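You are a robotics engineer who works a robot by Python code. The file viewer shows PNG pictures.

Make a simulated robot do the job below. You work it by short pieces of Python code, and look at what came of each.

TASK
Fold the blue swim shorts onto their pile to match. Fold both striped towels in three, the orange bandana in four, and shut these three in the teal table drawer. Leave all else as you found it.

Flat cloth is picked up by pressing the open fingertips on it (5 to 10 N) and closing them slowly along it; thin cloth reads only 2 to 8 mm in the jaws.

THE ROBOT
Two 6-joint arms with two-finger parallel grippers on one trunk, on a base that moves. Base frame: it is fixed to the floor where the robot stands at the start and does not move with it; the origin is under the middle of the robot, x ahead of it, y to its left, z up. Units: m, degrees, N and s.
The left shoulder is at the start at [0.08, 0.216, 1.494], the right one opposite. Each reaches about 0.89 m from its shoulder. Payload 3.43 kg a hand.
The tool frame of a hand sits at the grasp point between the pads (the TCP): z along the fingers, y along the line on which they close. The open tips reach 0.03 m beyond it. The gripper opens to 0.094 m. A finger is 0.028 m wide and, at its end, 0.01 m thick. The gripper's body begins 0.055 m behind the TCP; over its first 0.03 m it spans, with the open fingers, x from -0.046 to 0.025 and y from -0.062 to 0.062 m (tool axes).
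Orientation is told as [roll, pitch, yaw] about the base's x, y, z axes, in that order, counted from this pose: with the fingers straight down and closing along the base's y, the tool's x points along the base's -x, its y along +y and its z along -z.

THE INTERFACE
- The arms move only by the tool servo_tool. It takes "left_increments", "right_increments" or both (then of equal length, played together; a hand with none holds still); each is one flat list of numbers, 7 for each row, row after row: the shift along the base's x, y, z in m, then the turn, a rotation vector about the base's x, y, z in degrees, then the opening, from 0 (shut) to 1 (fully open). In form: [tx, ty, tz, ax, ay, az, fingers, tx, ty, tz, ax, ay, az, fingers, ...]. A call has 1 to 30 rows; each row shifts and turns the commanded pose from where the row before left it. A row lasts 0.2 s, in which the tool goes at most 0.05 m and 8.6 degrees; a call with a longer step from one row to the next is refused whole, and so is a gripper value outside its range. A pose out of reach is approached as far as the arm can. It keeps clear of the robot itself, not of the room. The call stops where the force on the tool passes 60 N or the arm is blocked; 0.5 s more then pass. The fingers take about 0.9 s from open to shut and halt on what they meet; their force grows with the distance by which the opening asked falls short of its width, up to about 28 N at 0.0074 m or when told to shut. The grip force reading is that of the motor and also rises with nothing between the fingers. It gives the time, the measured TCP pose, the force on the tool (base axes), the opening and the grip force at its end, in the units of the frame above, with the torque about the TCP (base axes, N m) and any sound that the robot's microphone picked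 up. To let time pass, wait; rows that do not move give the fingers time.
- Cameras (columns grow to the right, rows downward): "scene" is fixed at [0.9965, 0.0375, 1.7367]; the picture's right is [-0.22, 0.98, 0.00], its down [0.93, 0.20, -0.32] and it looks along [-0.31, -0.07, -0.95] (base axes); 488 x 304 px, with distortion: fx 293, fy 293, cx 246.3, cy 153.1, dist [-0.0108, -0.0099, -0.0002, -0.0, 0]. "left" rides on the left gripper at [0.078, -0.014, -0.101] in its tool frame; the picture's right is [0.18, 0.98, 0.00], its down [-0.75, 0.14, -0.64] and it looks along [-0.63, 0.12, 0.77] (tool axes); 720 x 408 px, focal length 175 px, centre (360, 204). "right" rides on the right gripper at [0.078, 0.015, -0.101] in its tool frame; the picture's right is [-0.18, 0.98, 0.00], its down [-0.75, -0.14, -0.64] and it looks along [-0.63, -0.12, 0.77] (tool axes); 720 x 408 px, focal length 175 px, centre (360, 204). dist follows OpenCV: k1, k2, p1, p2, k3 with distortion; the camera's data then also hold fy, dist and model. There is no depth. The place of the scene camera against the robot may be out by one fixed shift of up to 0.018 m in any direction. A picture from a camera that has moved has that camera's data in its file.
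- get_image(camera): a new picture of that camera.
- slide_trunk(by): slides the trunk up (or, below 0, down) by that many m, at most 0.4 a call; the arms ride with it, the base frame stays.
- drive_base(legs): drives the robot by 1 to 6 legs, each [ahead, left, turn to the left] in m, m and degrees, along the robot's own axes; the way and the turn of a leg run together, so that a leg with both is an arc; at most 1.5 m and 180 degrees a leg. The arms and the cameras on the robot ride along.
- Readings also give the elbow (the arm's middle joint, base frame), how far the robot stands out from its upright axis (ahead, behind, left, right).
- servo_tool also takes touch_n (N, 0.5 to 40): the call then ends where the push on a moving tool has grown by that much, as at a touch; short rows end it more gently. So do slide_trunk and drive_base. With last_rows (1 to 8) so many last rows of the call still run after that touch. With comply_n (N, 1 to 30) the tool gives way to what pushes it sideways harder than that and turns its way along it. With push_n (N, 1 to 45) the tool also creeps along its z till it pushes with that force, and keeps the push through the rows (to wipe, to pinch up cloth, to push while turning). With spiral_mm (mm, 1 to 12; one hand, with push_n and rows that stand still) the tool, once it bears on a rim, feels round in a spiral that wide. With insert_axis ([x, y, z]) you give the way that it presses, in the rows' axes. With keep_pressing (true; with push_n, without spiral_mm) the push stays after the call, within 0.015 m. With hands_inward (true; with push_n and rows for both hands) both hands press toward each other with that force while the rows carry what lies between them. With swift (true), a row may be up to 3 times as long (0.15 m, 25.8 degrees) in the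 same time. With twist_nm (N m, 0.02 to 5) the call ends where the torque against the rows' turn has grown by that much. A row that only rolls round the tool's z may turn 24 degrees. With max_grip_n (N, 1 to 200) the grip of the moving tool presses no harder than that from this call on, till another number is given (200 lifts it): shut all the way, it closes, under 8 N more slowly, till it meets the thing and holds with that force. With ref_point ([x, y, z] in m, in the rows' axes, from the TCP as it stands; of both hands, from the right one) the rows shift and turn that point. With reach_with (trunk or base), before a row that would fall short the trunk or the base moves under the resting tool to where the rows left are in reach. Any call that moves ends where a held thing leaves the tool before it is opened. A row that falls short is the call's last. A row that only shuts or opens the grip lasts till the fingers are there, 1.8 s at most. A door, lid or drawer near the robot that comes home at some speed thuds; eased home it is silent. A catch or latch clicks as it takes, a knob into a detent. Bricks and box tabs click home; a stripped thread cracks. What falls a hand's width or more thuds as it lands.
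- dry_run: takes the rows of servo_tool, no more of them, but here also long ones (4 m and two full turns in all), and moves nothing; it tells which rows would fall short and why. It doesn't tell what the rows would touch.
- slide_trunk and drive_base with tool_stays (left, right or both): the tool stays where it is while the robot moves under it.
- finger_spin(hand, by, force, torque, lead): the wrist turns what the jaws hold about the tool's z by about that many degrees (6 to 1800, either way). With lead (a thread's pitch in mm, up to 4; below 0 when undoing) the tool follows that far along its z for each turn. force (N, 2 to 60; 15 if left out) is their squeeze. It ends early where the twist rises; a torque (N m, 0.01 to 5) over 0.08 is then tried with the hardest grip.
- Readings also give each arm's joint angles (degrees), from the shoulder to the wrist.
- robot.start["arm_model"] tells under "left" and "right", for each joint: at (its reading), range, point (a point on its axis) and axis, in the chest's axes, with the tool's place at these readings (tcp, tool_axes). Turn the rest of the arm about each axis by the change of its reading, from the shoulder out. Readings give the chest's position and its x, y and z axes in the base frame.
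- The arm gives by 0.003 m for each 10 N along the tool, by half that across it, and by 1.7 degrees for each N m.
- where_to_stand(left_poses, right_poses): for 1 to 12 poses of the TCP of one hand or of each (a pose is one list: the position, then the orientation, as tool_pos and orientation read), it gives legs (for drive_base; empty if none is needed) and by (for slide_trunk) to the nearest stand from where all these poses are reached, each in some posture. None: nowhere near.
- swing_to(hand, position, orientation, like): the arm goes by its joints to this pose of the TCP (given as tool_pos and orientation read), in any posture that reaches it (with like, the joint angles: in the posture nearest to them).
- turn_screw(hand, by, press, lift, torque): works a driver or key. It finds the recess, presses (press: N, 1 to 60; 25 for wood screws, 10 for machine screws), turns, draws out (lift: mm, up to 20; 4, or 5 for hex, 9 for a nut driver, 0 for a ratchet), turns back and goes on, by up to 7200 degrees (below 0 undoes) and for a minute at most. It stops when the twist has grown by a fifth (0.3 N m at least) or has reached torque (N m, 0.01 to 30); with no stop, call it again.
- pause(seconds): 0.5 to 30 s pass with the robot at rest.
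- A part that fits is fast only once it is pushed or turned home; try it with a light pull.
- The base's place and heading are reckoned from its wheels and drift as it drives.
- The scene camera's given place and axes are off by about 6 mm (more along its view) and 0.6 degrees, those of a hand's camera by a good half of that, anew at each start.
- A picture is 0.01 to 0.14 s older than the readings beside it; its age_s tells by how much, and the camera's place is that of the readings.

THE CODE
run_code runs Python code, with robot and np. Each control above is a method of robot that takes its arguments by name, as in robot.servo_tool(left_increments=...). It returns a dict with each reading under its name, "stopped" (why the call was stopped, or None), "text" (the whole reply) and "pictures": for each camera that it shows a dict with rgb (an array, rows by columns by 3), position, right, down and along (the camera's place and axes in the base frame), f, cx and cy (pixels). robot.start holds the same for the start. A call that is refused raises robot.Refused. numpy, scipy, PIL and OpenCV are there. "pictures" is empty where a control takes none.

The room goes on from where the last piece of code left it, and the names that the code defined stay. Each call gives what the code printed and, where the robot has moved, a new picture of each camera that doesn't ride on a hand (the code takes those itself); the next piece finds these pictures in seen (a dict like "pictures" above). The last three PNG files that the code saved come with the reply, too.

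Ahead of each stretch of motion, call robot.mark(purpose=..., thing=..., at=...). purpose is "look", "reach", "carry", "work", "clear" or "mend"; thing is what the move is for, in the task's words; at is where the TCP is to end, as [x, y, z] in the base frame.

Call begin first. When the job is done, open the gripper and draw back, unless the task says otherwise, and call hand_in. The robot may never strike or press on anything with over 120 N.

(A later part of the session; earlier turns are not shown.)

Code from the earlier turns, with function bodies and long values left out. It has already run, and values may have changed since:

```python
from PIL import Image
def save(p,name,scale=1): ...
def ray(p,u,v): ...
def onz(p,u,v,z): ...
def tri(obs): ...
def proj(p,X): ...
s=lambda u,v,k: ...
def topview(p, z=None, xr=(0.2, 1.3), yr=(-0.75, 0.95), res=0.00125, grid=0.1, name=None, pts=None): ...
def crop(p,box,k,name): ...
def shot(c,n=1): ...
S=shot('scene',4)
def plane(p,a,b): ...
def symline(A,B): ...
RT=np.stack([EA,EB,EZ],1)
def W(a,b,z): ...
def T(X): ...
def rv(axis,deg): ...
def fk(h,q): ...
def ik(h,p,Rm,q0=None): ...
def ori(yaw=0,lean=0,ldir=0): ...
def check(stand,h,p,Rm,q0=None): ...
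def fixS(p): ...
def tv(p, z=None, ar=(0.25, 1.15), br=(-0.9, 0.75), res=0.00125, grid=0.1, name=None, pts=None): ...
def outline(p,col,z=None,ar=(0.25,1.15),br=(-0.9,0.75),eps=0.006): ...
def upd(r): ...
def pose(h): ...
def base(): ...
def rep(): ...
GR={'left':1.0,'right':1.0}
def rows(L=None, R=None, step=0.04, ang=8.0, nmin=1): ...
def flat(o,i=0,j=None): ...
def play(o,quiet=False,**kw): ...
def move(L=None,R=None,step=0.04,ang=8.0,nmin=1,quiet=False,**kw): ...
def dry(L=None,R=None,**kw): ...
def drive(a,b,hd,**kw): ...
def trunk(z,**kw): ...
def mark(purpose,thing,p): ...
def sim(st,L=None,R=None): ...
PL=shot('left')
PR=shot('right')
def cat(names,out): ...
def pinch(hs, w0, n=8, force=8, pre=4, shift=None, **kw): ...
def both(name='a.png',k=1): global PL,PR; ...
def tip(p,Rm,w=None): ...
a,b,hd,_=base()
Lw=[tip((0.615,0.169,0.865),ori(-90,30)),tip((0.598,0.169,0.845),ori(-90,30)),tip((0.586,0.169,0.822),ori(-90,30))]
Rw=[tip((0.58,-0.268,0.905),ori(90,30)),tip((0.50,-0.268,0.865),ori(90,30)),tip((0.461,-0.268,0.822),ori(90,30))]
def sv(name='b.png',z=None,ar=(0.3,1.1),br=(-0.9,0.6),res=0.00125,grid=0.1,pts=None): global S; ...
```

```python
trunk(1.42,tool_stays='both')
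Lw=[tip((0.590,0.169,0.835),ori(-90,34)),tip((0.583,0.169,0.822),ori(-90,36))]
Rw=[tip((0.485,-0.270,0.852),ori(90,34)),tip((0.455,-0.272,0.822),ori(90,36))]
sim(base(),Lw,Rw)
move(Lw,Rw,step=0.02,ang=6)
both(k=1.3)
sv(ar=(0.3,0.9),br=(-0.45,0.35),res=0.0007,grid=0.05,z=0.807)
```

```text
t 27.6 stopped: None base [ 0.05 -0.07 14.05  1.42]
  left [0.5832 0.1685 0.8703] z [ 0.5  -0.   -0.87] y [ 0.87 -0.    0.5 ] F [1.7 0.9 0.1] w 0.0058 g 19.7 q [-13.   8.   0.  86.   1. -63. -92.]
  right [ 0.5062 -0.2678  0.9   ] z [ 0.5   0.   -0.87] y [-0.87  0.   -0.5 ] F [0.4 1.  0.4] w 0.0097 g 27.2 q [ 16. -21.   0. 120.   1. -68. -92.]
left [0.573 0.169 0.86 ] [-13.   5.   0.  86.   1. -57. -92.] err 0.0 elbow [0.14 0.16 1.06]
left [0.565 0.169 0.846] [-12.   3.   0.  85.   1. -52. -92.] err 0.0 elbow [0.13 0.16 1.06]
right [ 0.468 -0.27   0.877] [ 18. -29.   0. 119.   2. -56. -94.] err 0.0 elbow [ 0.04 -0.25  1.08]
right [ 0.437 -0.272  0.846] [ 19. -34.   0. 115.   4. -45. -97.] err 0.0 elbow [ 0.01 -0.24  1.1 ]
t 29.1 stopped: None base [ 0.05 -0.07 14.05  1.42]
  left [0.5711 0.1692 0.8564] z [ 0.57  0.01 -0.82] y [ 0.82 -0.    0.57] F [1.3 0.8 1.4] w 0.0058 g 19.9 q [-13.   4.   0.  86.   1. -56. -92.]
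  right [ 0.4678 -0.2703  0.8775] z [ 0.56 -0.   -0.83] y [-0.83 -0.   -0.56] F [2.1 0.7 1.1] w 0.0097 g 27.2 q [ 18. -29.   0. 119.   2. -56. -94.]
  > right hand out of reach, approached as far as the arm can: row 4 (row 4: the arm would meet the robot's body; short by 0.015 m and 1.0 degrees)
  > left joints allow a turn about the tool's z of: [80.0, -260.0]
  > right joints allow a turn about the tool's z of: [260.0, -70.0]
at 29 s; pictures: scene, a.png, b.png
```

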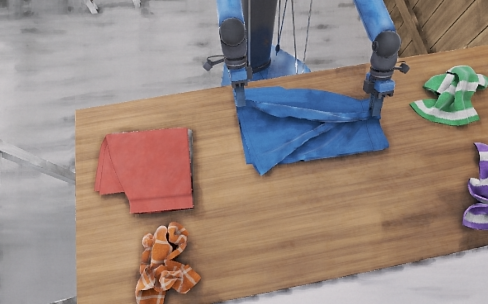

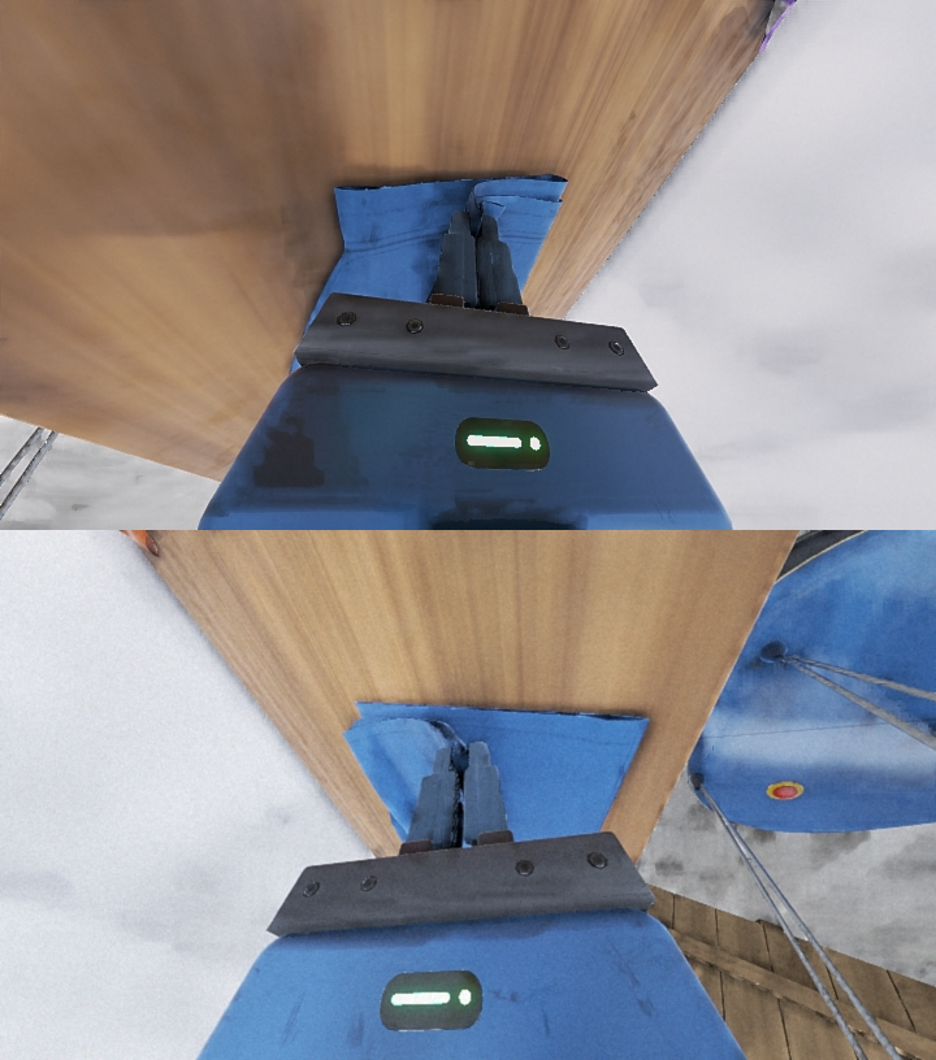

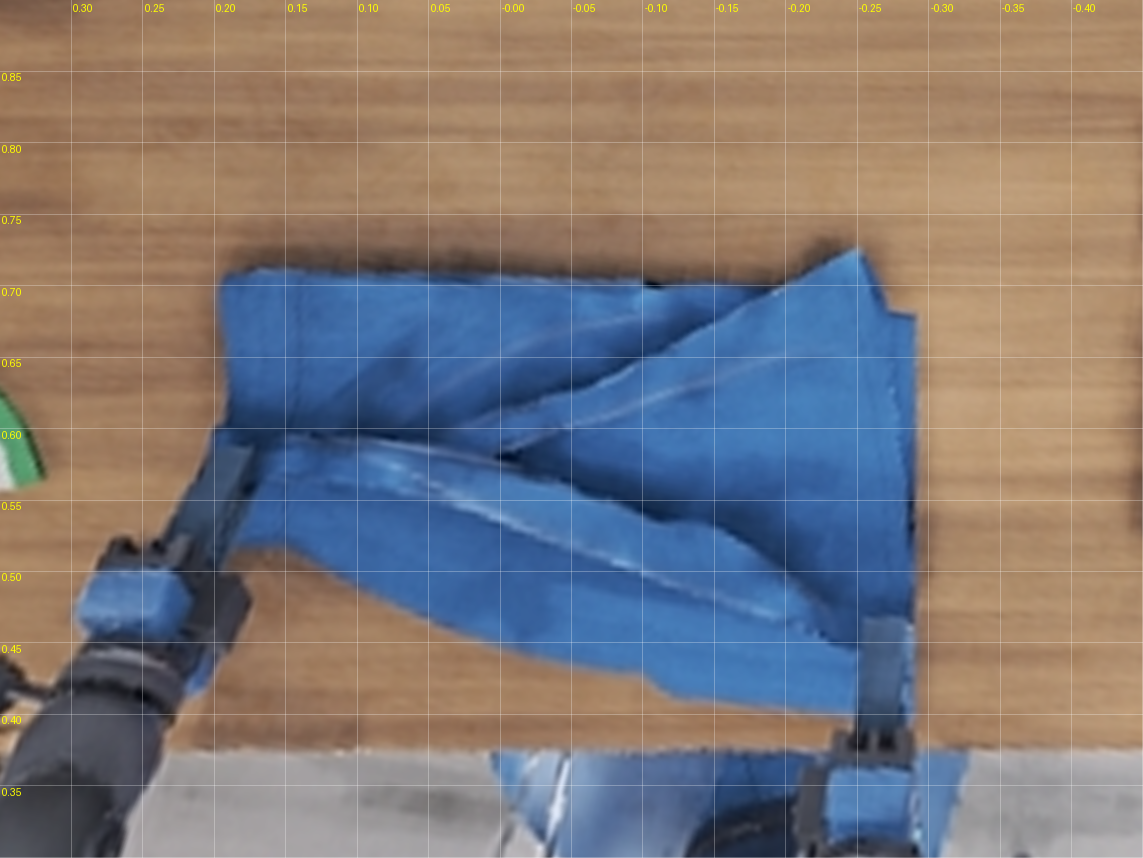

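```python
drive(0.0,-0.05,0,tool_stays='both')
Lw=[tip((0.580,0.170,0.830),ori(-90,36)),tip((0.578,0.171,0.820),ori(-90,38))]
Rw=[tip((0.455,-0.274,0.84),ori(90,36)),tip((0.440,-0.276,0.820),ori(90,38))]
dry(Lw,Rw,step=0.02)
move(Lw,Rw,step=0.02,ang=6)
both(k=1.3)
sv(ar=(0.3,0.9),br=(-0.45,0.35),res=0.0007,grid=0.05,z=0.807)
```

```text
t 31.9 stopped: None base [ 0.002 -0.052 -0.75   1.42 ]
  left [0.5738 0.161  0.8559] z [ 0.57 -0.01 -0.82] y [ 0.82 -0.01  0.57] F [-0.2  0.9  1.4] w 0.0058 g 19.6 q [  0.   3.   0.  88.   0. -56. -90.]
  right [ 0.4654 -0.2772  0.8771] z [ 0.56 -0.01 -0.83] y [-0.83  0.01 -0.56] F [-1.2  1.   0.5] w 0.0097 g 27.5 q [  1. -13.   0. 108.   1. -61. -91.]
4 rows
every row is in reach
t 33.4 stopped: None base [ 0.002 -0.052 -0.75   1.42 ]
  left [0.5587 0.1702 0.8444] z [ 0.61 -0.   -0.79] y [ 0.79 -0.    0.61] F [ 1.4 -1.3  2.4] w 0.0058 g 19.7 q [  2.  -0.   0.  88.   1. -50. -92.]
  right [ 0.4212 -0.2753  0.844 ] z [ 0.62  0.   -0.79] y [-0.79 -0.   -0.62] F [2.5 5.2 2. ] w 0.0083 g 23.3 q [  2. -21.   0. 106.   2. -47. -94.]
  > left joints allow a turn about the tool's z of: [80.0, -260.0]
  > right joints allow a turn about the tool's z of: [260.0, -80.0]
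at 34 s; pictures: scene, a.png, b.png
```

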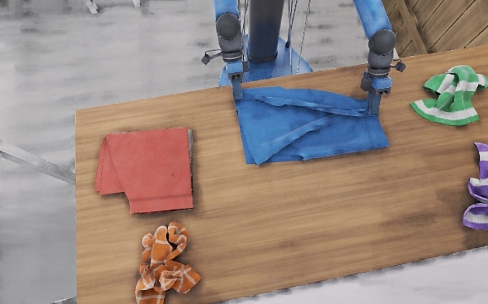

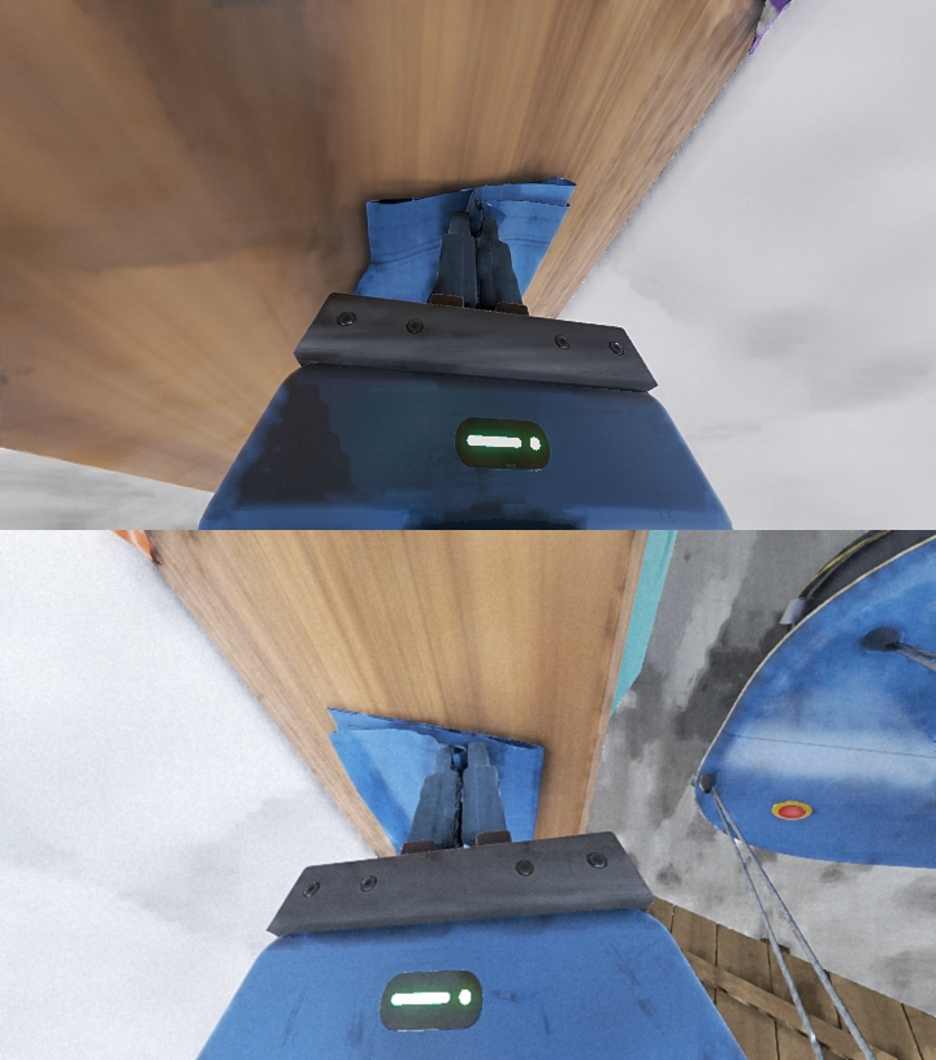

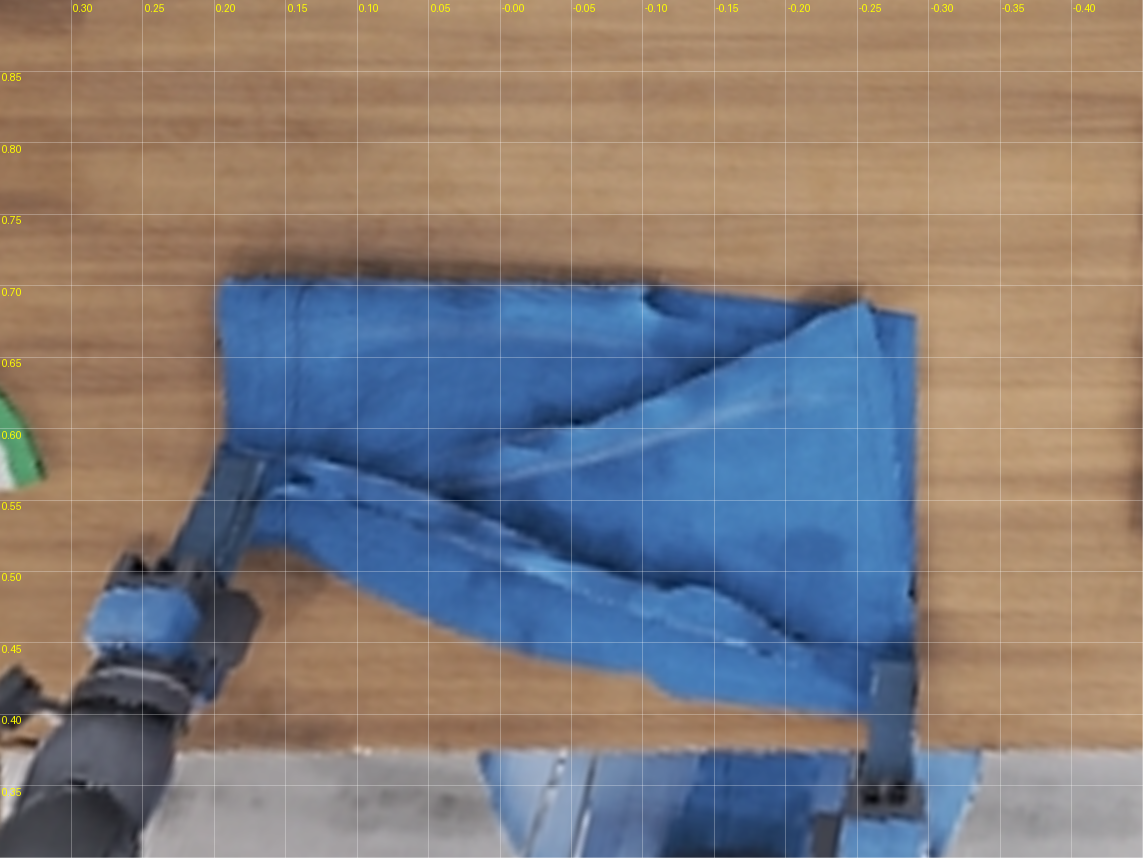

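```python
Lw=[tip((0.576,0.171,0.826),ori(-90,52)),tip((0.574,0.171,0.832),ori(-90,52),0.03),tip((0.535,0.171,0.845),ori(-90,40),0.035),tip((0.50,0.19,0.90),ori(-90,20),0.035)]
Rw=[tip((0.441,-0.275,0.823),ori(90,42)),tip((0.441,-0.275,0.829),ori(90,42),0.03),tip((0.41,-0.275,0.843),ori(90,28),0.035),tip((0.40,-0.29,0.90),ori(90,10),0.035)]
dry(Lw,Rw,step=0.02,nmin=3)
mark('clear','blue swim shorts',Rw[-1][0])
move(Lw,Rw,step=0.02,ang=6,nmin=3)
both(k=1.3)
sv(ar=(0.3,0.9),br=(-0.45,0.35),res=0.0007,grid=0.05,z=0.807)
```

```text
13 rows
every row is in reach
t 37.0 stopped: None base [ 0.002 -0.052 -0.75   1.42 ]
  left [0.4908 0.1906 0.9275] z [ 0.35  0.01 -0.94] y [ 0.94 -0.    0.35] F [0.5 0.3 0.2] w 0.0353 g 0.1 q [  5.  -2.   0. 110.   1. -88. -94.]
  right [ 0.3948 -0.29    0.9296] z [ 0.18 -0.   -0.98] y [-0.98  0.   -0.18] F [ 0.3 -1.4 -2.1] w 0.0335 g 0.1 q [   4.  -11.    0.  121.    1. -100.  -94.]
  > left joints allow a turn about the tool's z of: [70.0, -260.0]
  > right joints allow a turn about the tool's z of: [260.0, -70.0]
at 37 s; pictures: scene, a.png, b.png
```

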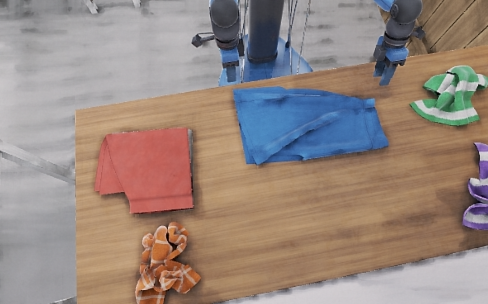

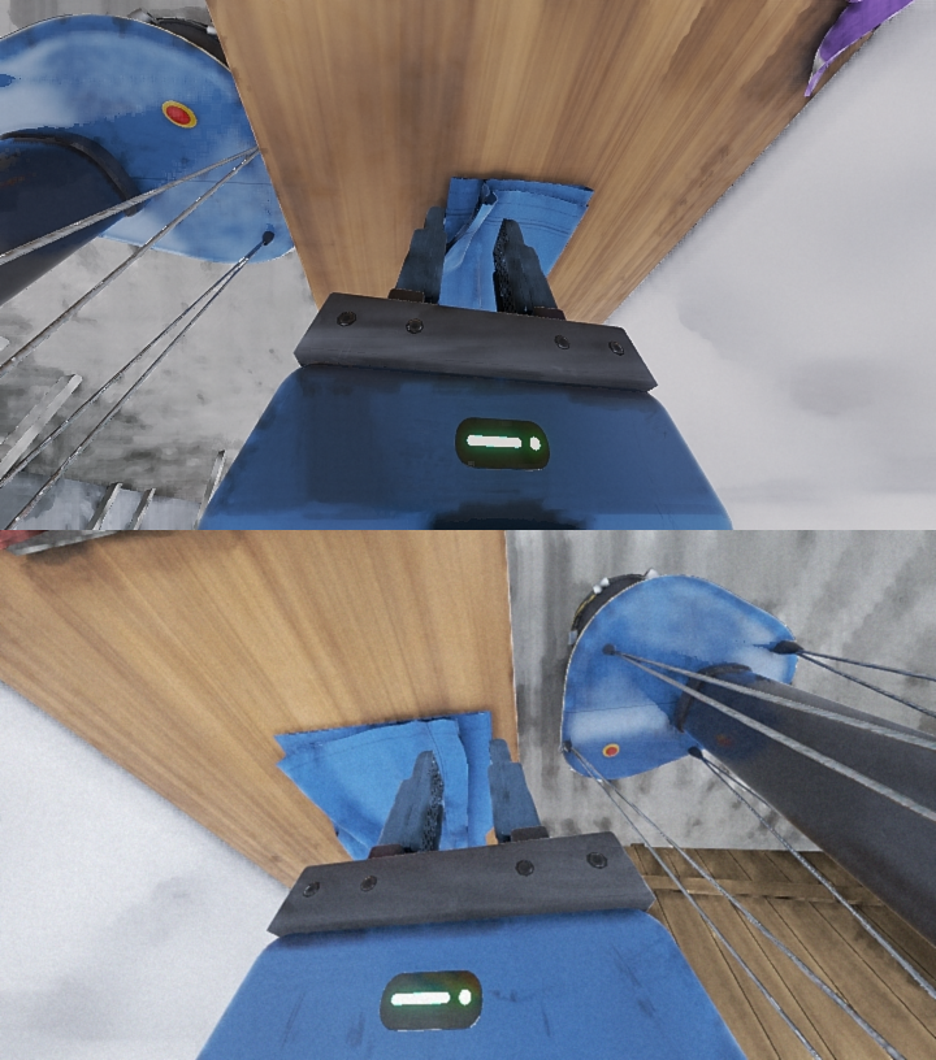

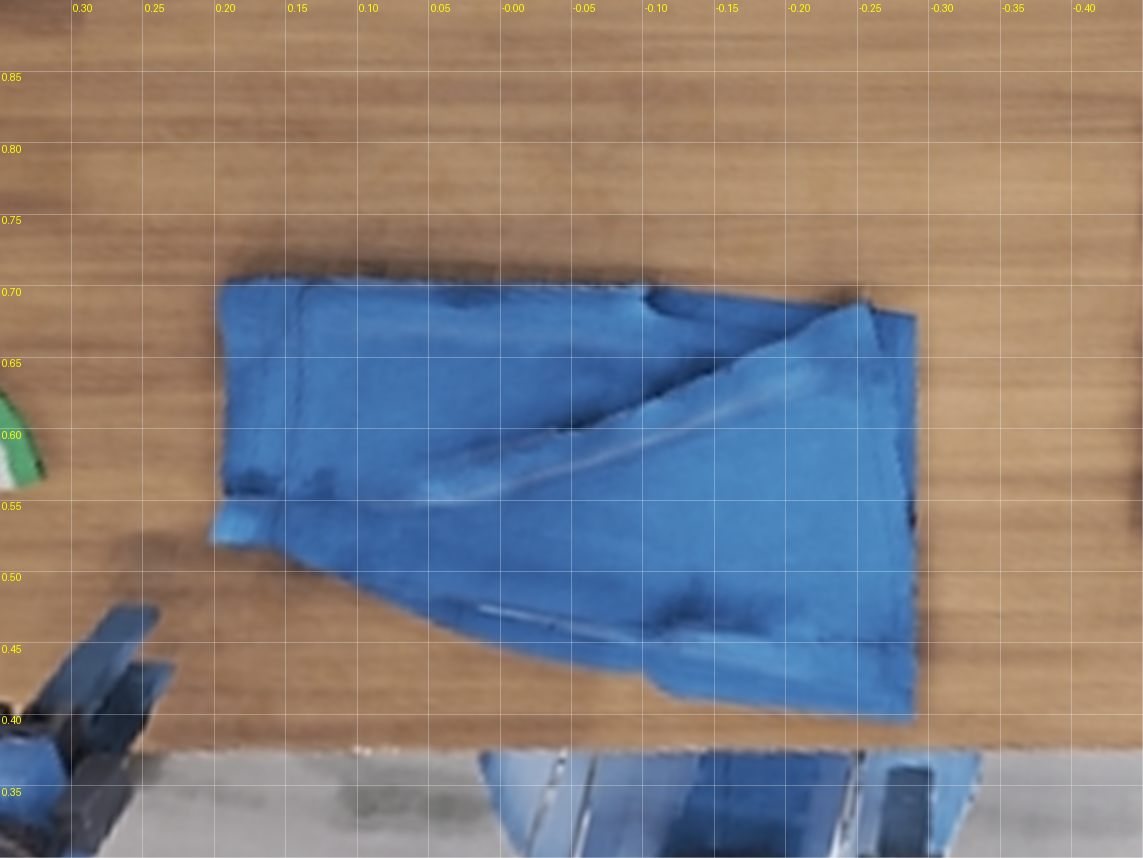

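```python
PL=shot('left',3);PR=shot('right',3)
crop(PL,(300,110,480,250),7,'a.png');crop(PR,(190,110,410,270),6,'b.png');crop(S,(225,75,400,175),8,'c.png')
```

```text
at 37 s; pictures: a.png, b.png, c.png
```

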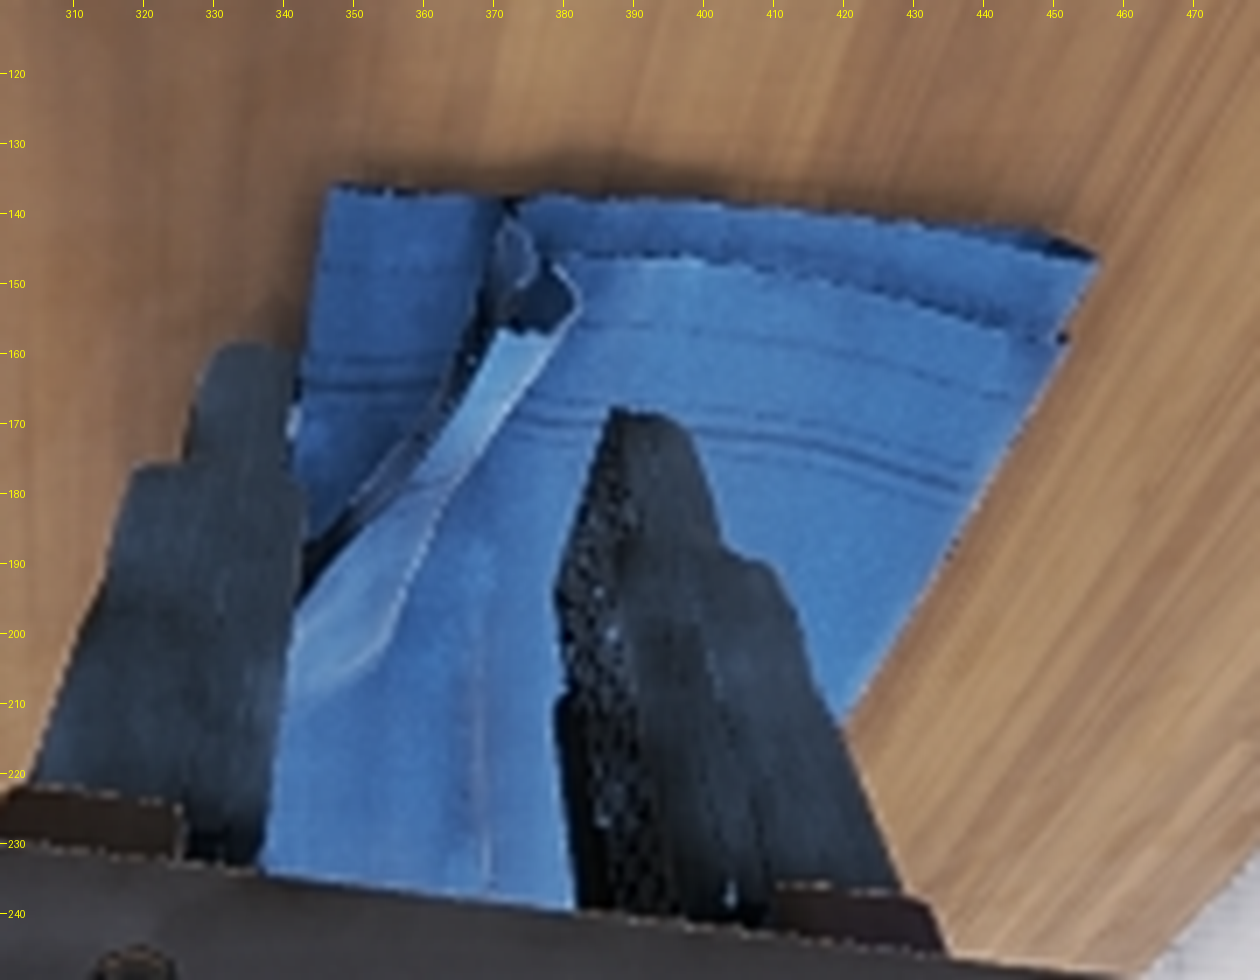

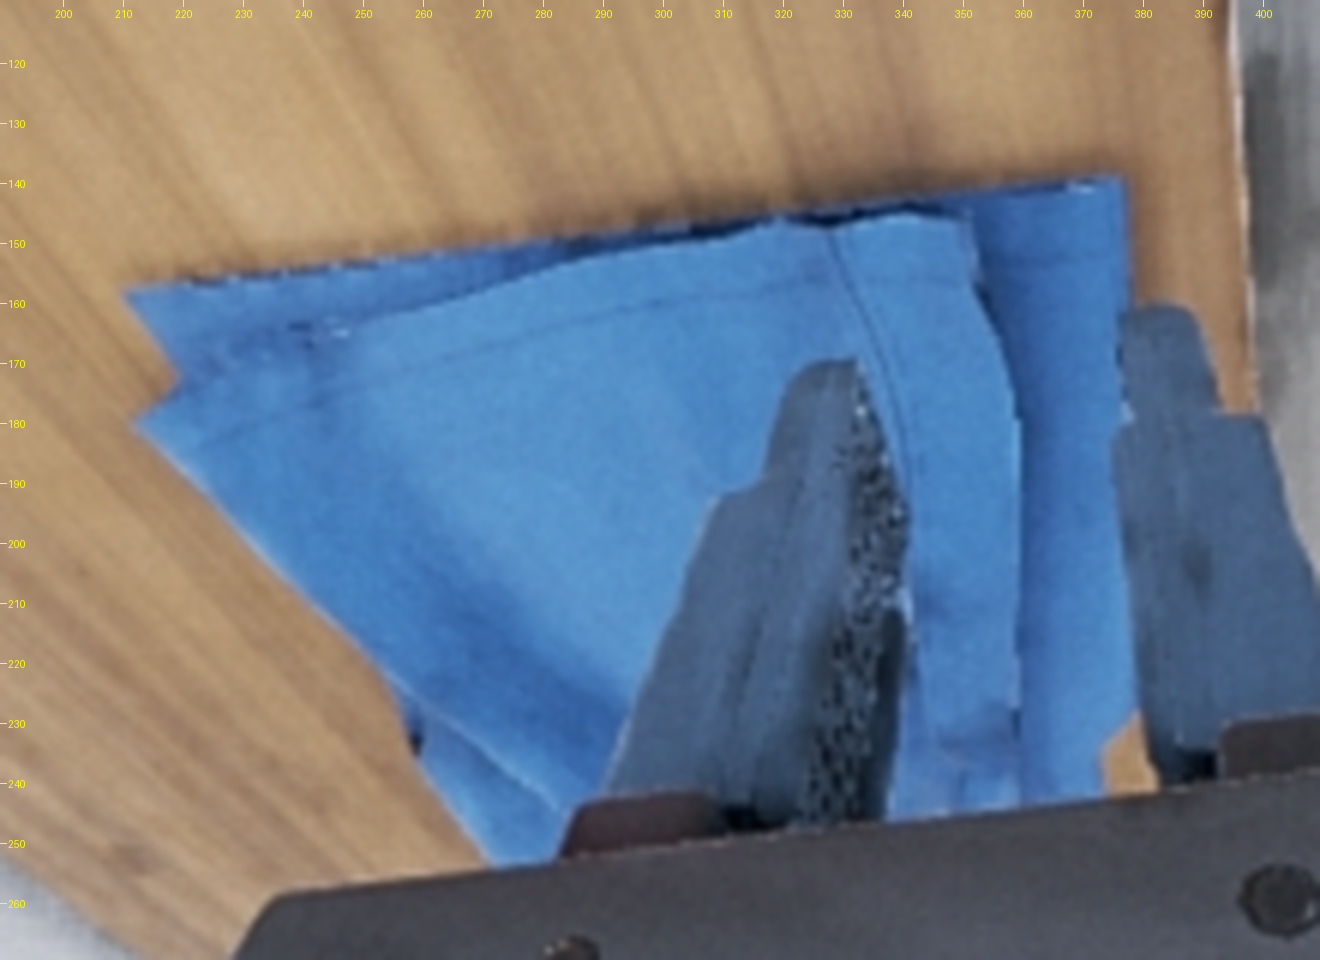

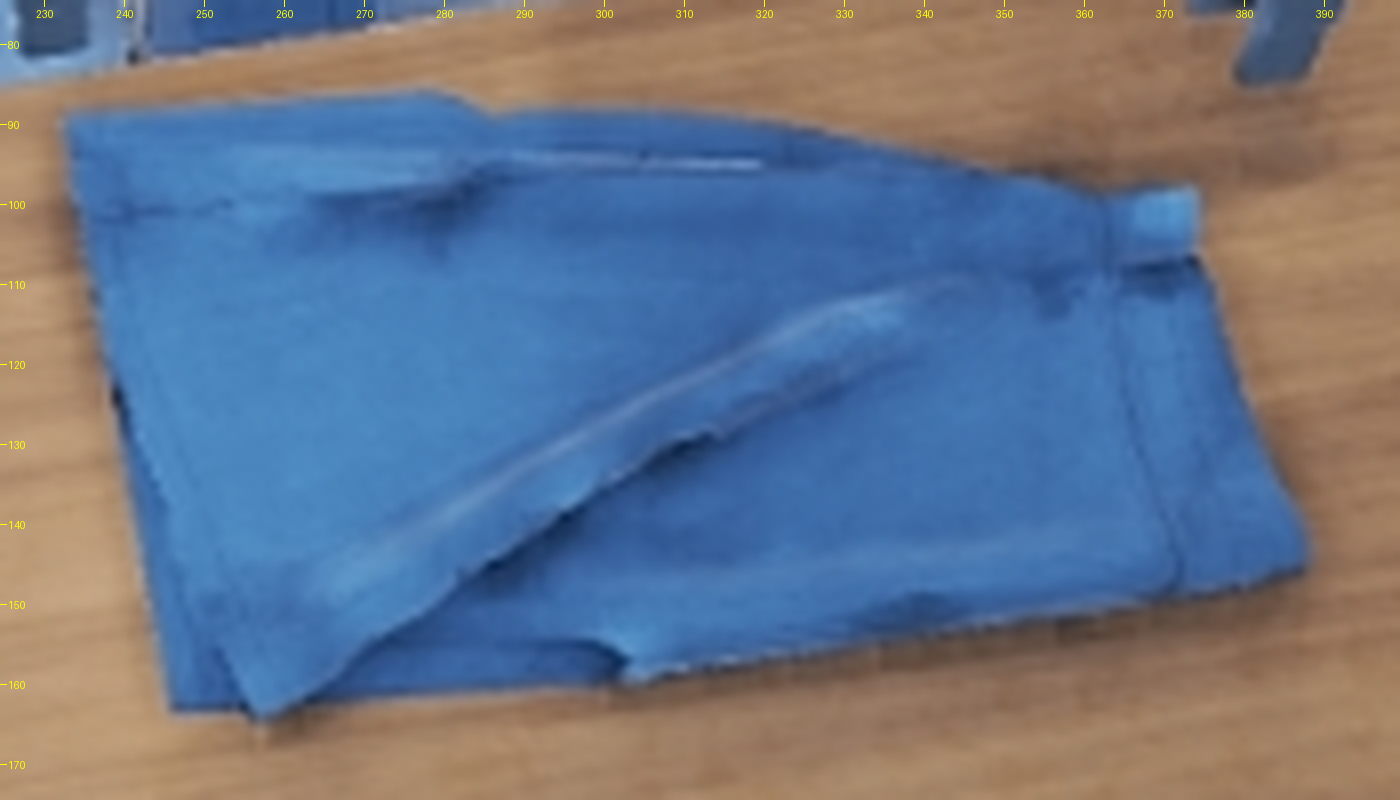

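```python
Lw=[tip((0.535,0.14,0.895),ori(-55,5),0.07),tip((0.565,0.088,0.86),ori(-23,0),0.094)]
Rw=[tip((0.58,-0.25,0.89),ori(30,15),0.01),tip((0.650,-0.228,0.828),ori(0,15),0.0)]
dry(Lw,Rw)
mark('mend','blue swim shorts',(0.64,-0.265,0.84))
move(Lw,Rw)
move(R=[(None,)],nmin=7,push_n=4)
both(k=1.3)
```

```text
13 rows
every row is in reach
t 40.2 stopped: None base [ 0.002 -0.052 -0.75   1.42 ]
  left [0.5638 0.0885 0.8905] z [ 0.  0. -1.] y [0.39 0.92 0.  ] F [-0.6 -0.1  0.4] w 0.094 g 0.1 q [ -8.  21.   0.  75.   0. -97. -14.]
  right [ 0.642  -0.2284  0.8575] z [ 0.26  0.   -0.97] y [-0.  1.  0.] F [ 0.3 -0.6  1.4] w 0.0 g 21.5 q [ -5.  27.   0.  59.  -1. -71.   4.]
  > left joints allow a turn about the tool's z of: [150.0, -180.0]
  > right joints allow a turn about the tool's z of: [160.0, -170.0]
t 42.0 stopped: None base [ 0.002 -0.052 -0.75   1.42 ]
  left [0.5639 0.0884 0.8904] z [ 0.  0. -1.] y [0.39 0.92 0.  ] F [-0.6  0.   0.2] w 0.094 g 0.0 q [ -8.  21.   0.  75.   0. -97. -14.]
  right [ 0.6427 -0.2284  0.8534] z [ 0.26  0.   -0.97] y [-0.  1.  0.] F [ 1.  -1.6  2.2] w 0.0 g 22.0 q [ -5.  28.   0.  58.  -1. -70.   4.]
  > right joints allow a turn about the tool's z of: [160.0, -170.0]
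at 42 s; pictures: scene, a.png
```

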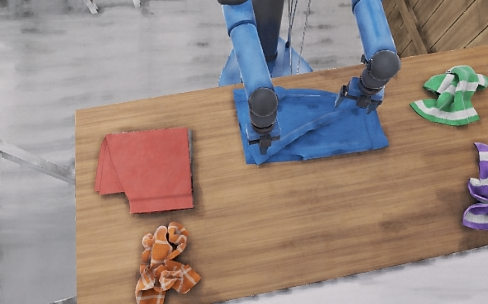

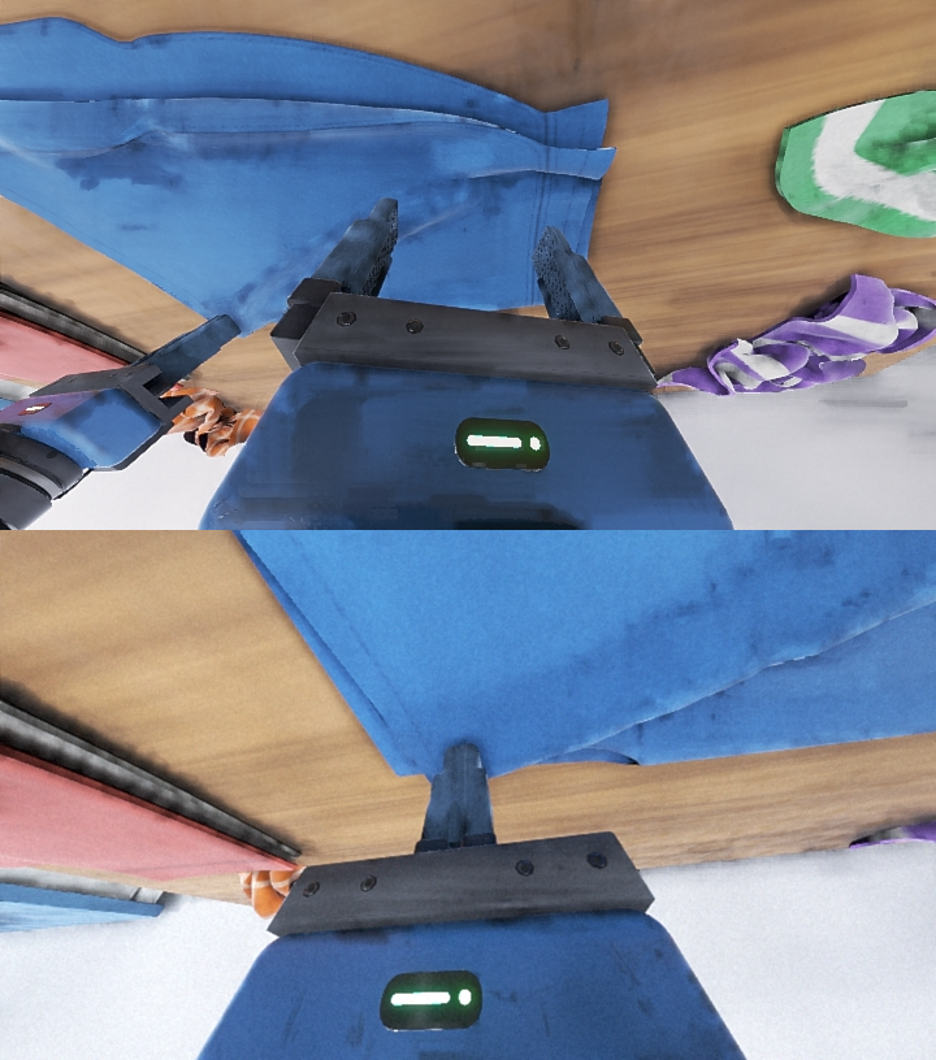

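```python
move(R=[tip((0.652,-0.229,0.8115),ori(0,15),0.0)],nmin=3)
```

```text
t 43.0 stopped: None base [ 0.002 -0.052 -0.75   1.42 ]
  left [0.5636 0.0886 0.8905] z [ 0.  0. -1.] y [0.39 0.92 0.  ] F [-0.6 -0.2  0.3] w 0.094 g 0.1 q [ -8.  21.   0.  75.   0. -97. -14.]
  right [ 0.6442 -0.2282  0.8407] z [ 0.26  0.   -0.96] y [0.01 1.   0.  ] F [-0.  -0.9  0.2] w 0.0 g 21.6 q [ -5.  28.   0.  54.  -1. -67.   5.]
  > right joints allow a turn about the tool's z of: [160.0, -170.0]
at 43 s; pictures: scene
```

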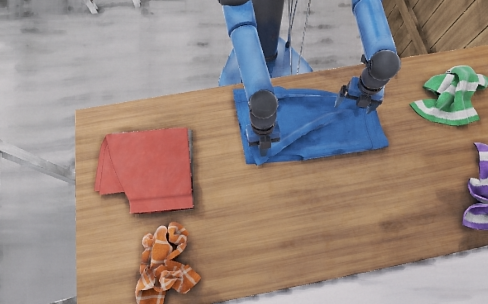

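```python
move(R=[tip((0.653,-0.229,0.8075),ori(0,15),0.0)],nmin=2)
```

```text
t 43.7 stopped: None base [ 0.002 -0.052 -0.75   1.42 ]
  left [0.5636 0.0886 0.8905] z [ 0.  0. -1.] y [0.39 0.92 0.  ] F [-0.6 -0.1  0.4] w 0.094 g 0.0 q [ -8.  21.   0.  75.   0. -97. -14.]
  right [ 0.6457 -0.2291  0.8368] z [ 0.25 -0.   -0.97] y [-0.    1.   -0.01] F [-1.   0.4  6.1] w 0.0 g 22.2 q [ -5.  29.   0.  52.  -1. -66.   4.]
  > right joints allow a turn about the tool's z of: [160.0, -170.0]
at 44 s; pictures: scene
```

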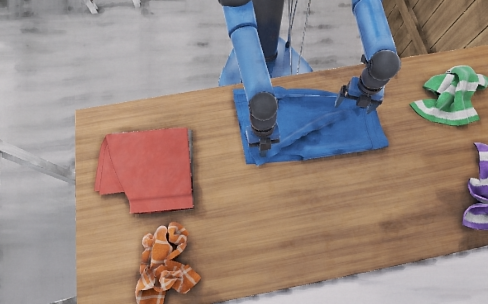

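```python
move(R=[tip((0.651,-0.24,0.8092),ori(0,15),0.0),tip((0.646,-0.264,0.8092),ori(0,15),0.0)],step=0.008)
move(R=[tip((0.63,-0.262,0.84),ori(0,10),0.02),tip((0.52,-0.19,0.85),ori(-6,-18),0.094)],step=0.03)
both(k=1.3)
sv(ar=(0.3,0.9),br=(-0.45,0.35),res=0.0007,grid=0.05,z=0.807)
```

```text
t 45.2 stopped: None base [ 0.002 -0.052 -0.75   1.42 ]
  left [0.5637 0.0884 0.8905] z [ 0.  0. -1.] y [0.39 0.92 0.  ] F [-0.6 -0.1  0.3] w 0.094 g 0.1 q [ -8.  21.   0.  75.   0. -97. -14.]
  right [ 0.638  -0.2644  0.8376] z [ 0.26  0.01 -0.96] y [-0.    1.    0.01] F [1.1 2.5 1.8] w 0.0 g 21.6 q [ -1.  27.   0.  56.   0. -68.  -0.]
  > right joints allow a turn about the tool's z of: [170.0, -170.0]
t 47.0 stopped: None base [ 0.002 -0.052 -0.75   1.42 ]
  left [0.5639 0.0885 0.8904] z [ 0.  0. -1.] y [0.39 0.92 0.  ] F [-0.7 -0.   0.3] w 0.094 g 0.1 q [ -8.  21.   0.  75.   0. -97. -14.]
  right [ 0.529  -0.1904  0.8792] z [-0.31 -0.   -0.95] y [ 0.1   0.99 -0.04] F [ 0.6 -0.9 -0.1] w 0.094 g 0.0 q [  -9.   28.    0.   61.    3. -107.   15.]
  > right joints allow a turn about the tool's z of: [150.0, -180.0]
at 47 s; pictures: scene, a.png, b.png
```

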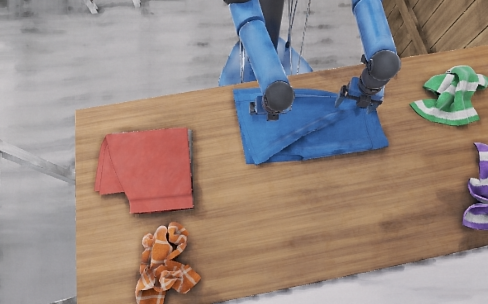

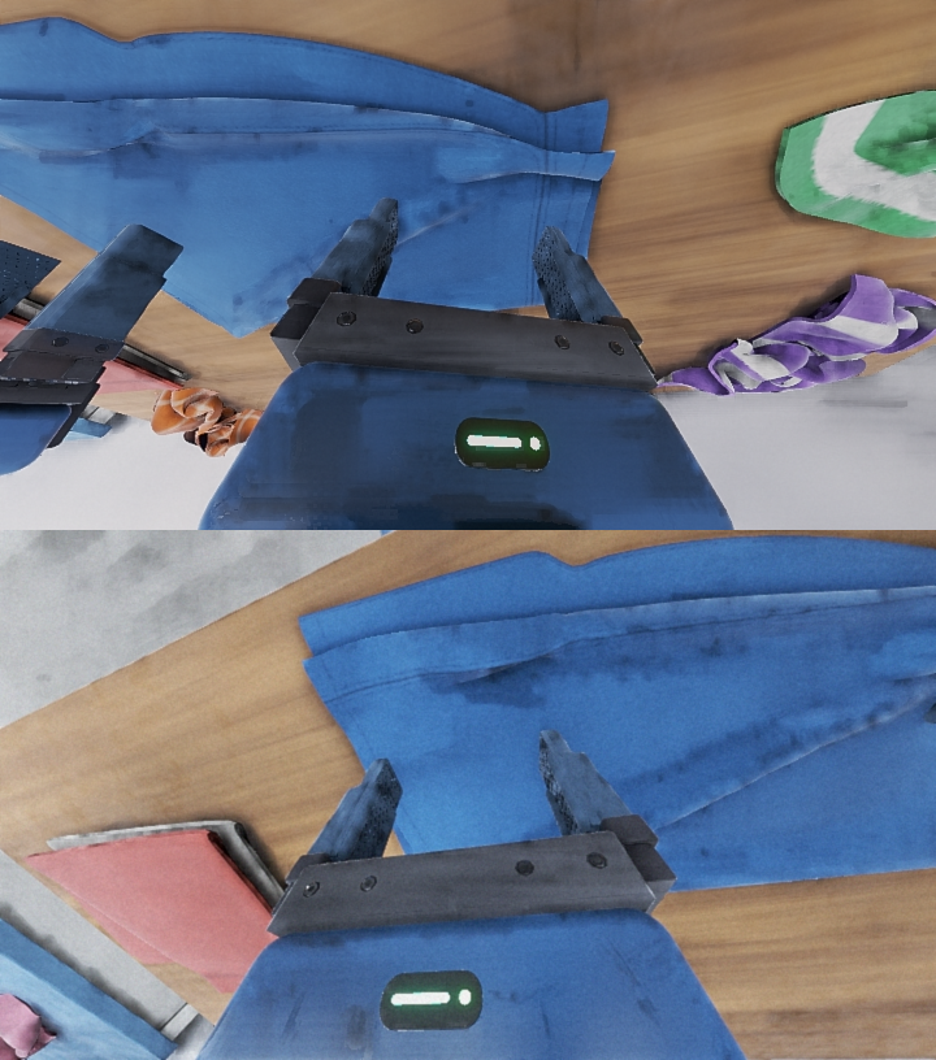

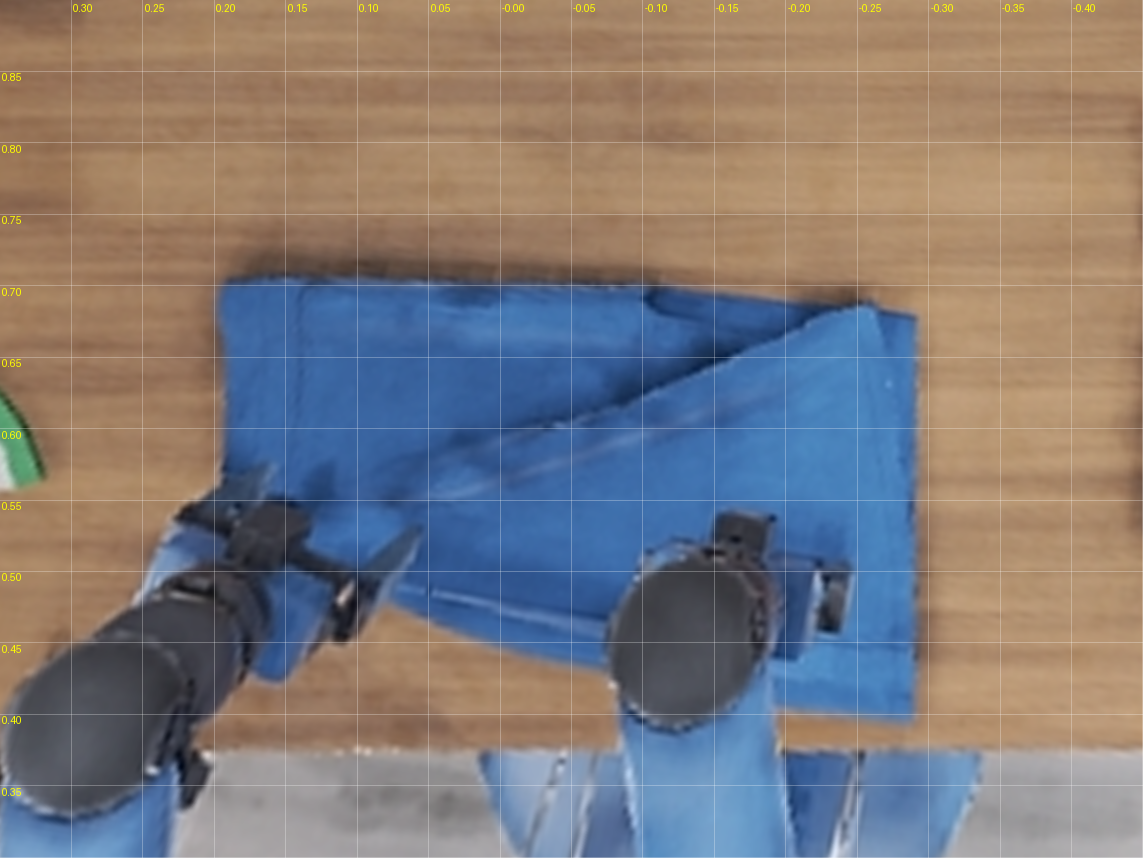

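```python
tv(PL,0.812,ar=(0.36,0.75),br=(-0.33,0.25),res=0.0005,grid=0.05,name='a.png');tv(PR,0.812,ar=(0.36,0.75),br=(-0.33,0.25),res=0.0005,grid=0.05,name='b.png');
```

```text
at 47 s; pictures: a.png, b.png
```

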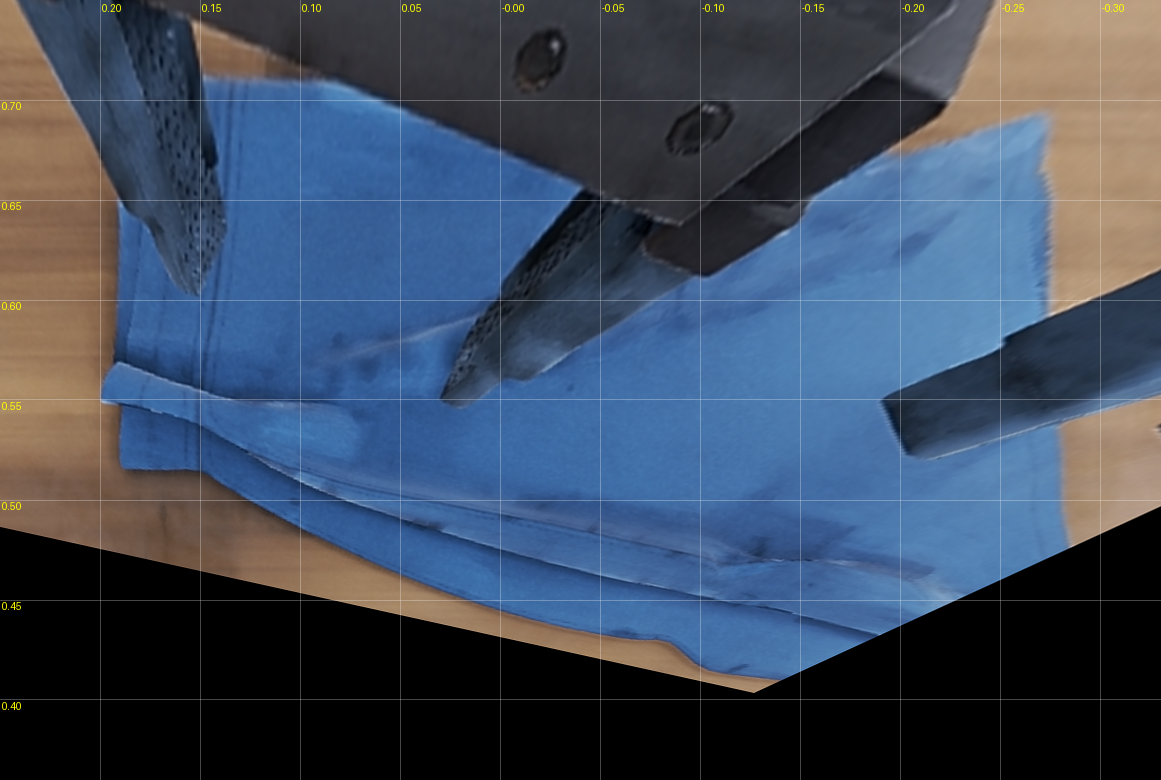

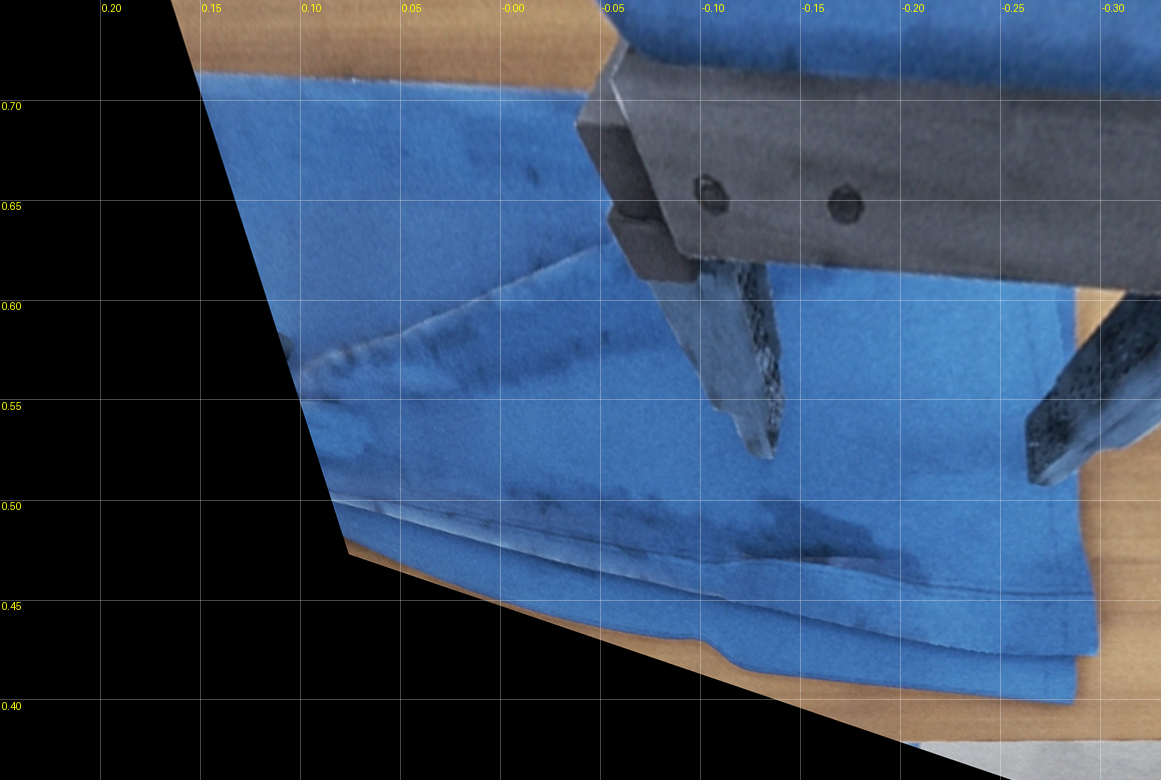

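```python
mark('mend','blue swim shorts',(0.43,-0.185,0.838))
move([tip((0.540,0.08,0.83),ori(-20,0),0.094),tip((0.538,0.08,0.809),ori(-20,0),0.094)],[tip((0.484,-0.19,0.83),ori(-8,-5),0.094),tip((0.480,-0.19,0.809),ori(-8,0),0.094)],step=0.015)
def stroke(d,n,force,pre=3):
    o={h:[[0,0,0,0,0,0,GR[h]]]*pre+[list(RT@np.array(v,float)/n)+[0,0,0,GR[h]]]*n for h,v in d.items()}
    return play(o,push_n=force)
stroke({'left':(-0.038,0.01,0),'right':(-0.048,0.004,0)},7,6,pre=4)
both(k=1.3)
tv(PL,0.810,ar=(0.36,0.75),br=(-0.33,0.25),res=0.0005,grid=0.05,name='b.png');tv(PR,0.810,ar=(0.36,0.75),br=(-0.33,0.25),res=0.0005,grid=0.05,name='c.png');
```

```text
t 48.7 stopped: None base [ 0.002 -0.052 -0.75   1.42 ]
  left [0.5384 0.0798 0.839 ] z [ 0.  0. -1.] y [0.34 0.94 0.  ] F [-1.3  0.3  1.1] w 0.094 g 0.1 q [-10.  18.   0.  72.   0. -89.  -9.]
  right [ 0.481  -0.1896  0.8386] z [-0.  0. -1.] y [0.14 0.99 0.  ] F [ 1.2 -1.6  1.4] w 0.094 g 0.1 q [-12.   9.   0.  84.   0. -93.  19.]
  > left joints allow a turn about the tool's z of: [160.0, -180.0]
  > right joints allow a turn about the tool's z of: [150.0, -190.0]
t 51.5 stopped: None base [ 0.002 -0.052 -0.75   1.42 ]
  left [0.5008 0.0885 0.8352] z [ 0.01 -0.   -1.  ] y [0.34 0.94 0.  ] F [ 2.4 -2.8  6.3] w 0.094 g 0.0 q [-10.  11.   0.  80.   0. -91. -10.]
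  right [ 0.4341 -0.1852  0.8346] z [ 0.  0. -1.] y [0.14 0.99 0.  ] F [3.8 0.  5.6] w 0.094 g 0.0 q [-14.   1.   0.  92.   0. -93.  21.]
  > left joints allow a turn about the tool's z of: [160.0, -180.0]
  > right joints allow a turn about the tool's z of: [150.0, -190.0]
at 51 s; pictures: scene, a.png, b.png, c.png
```

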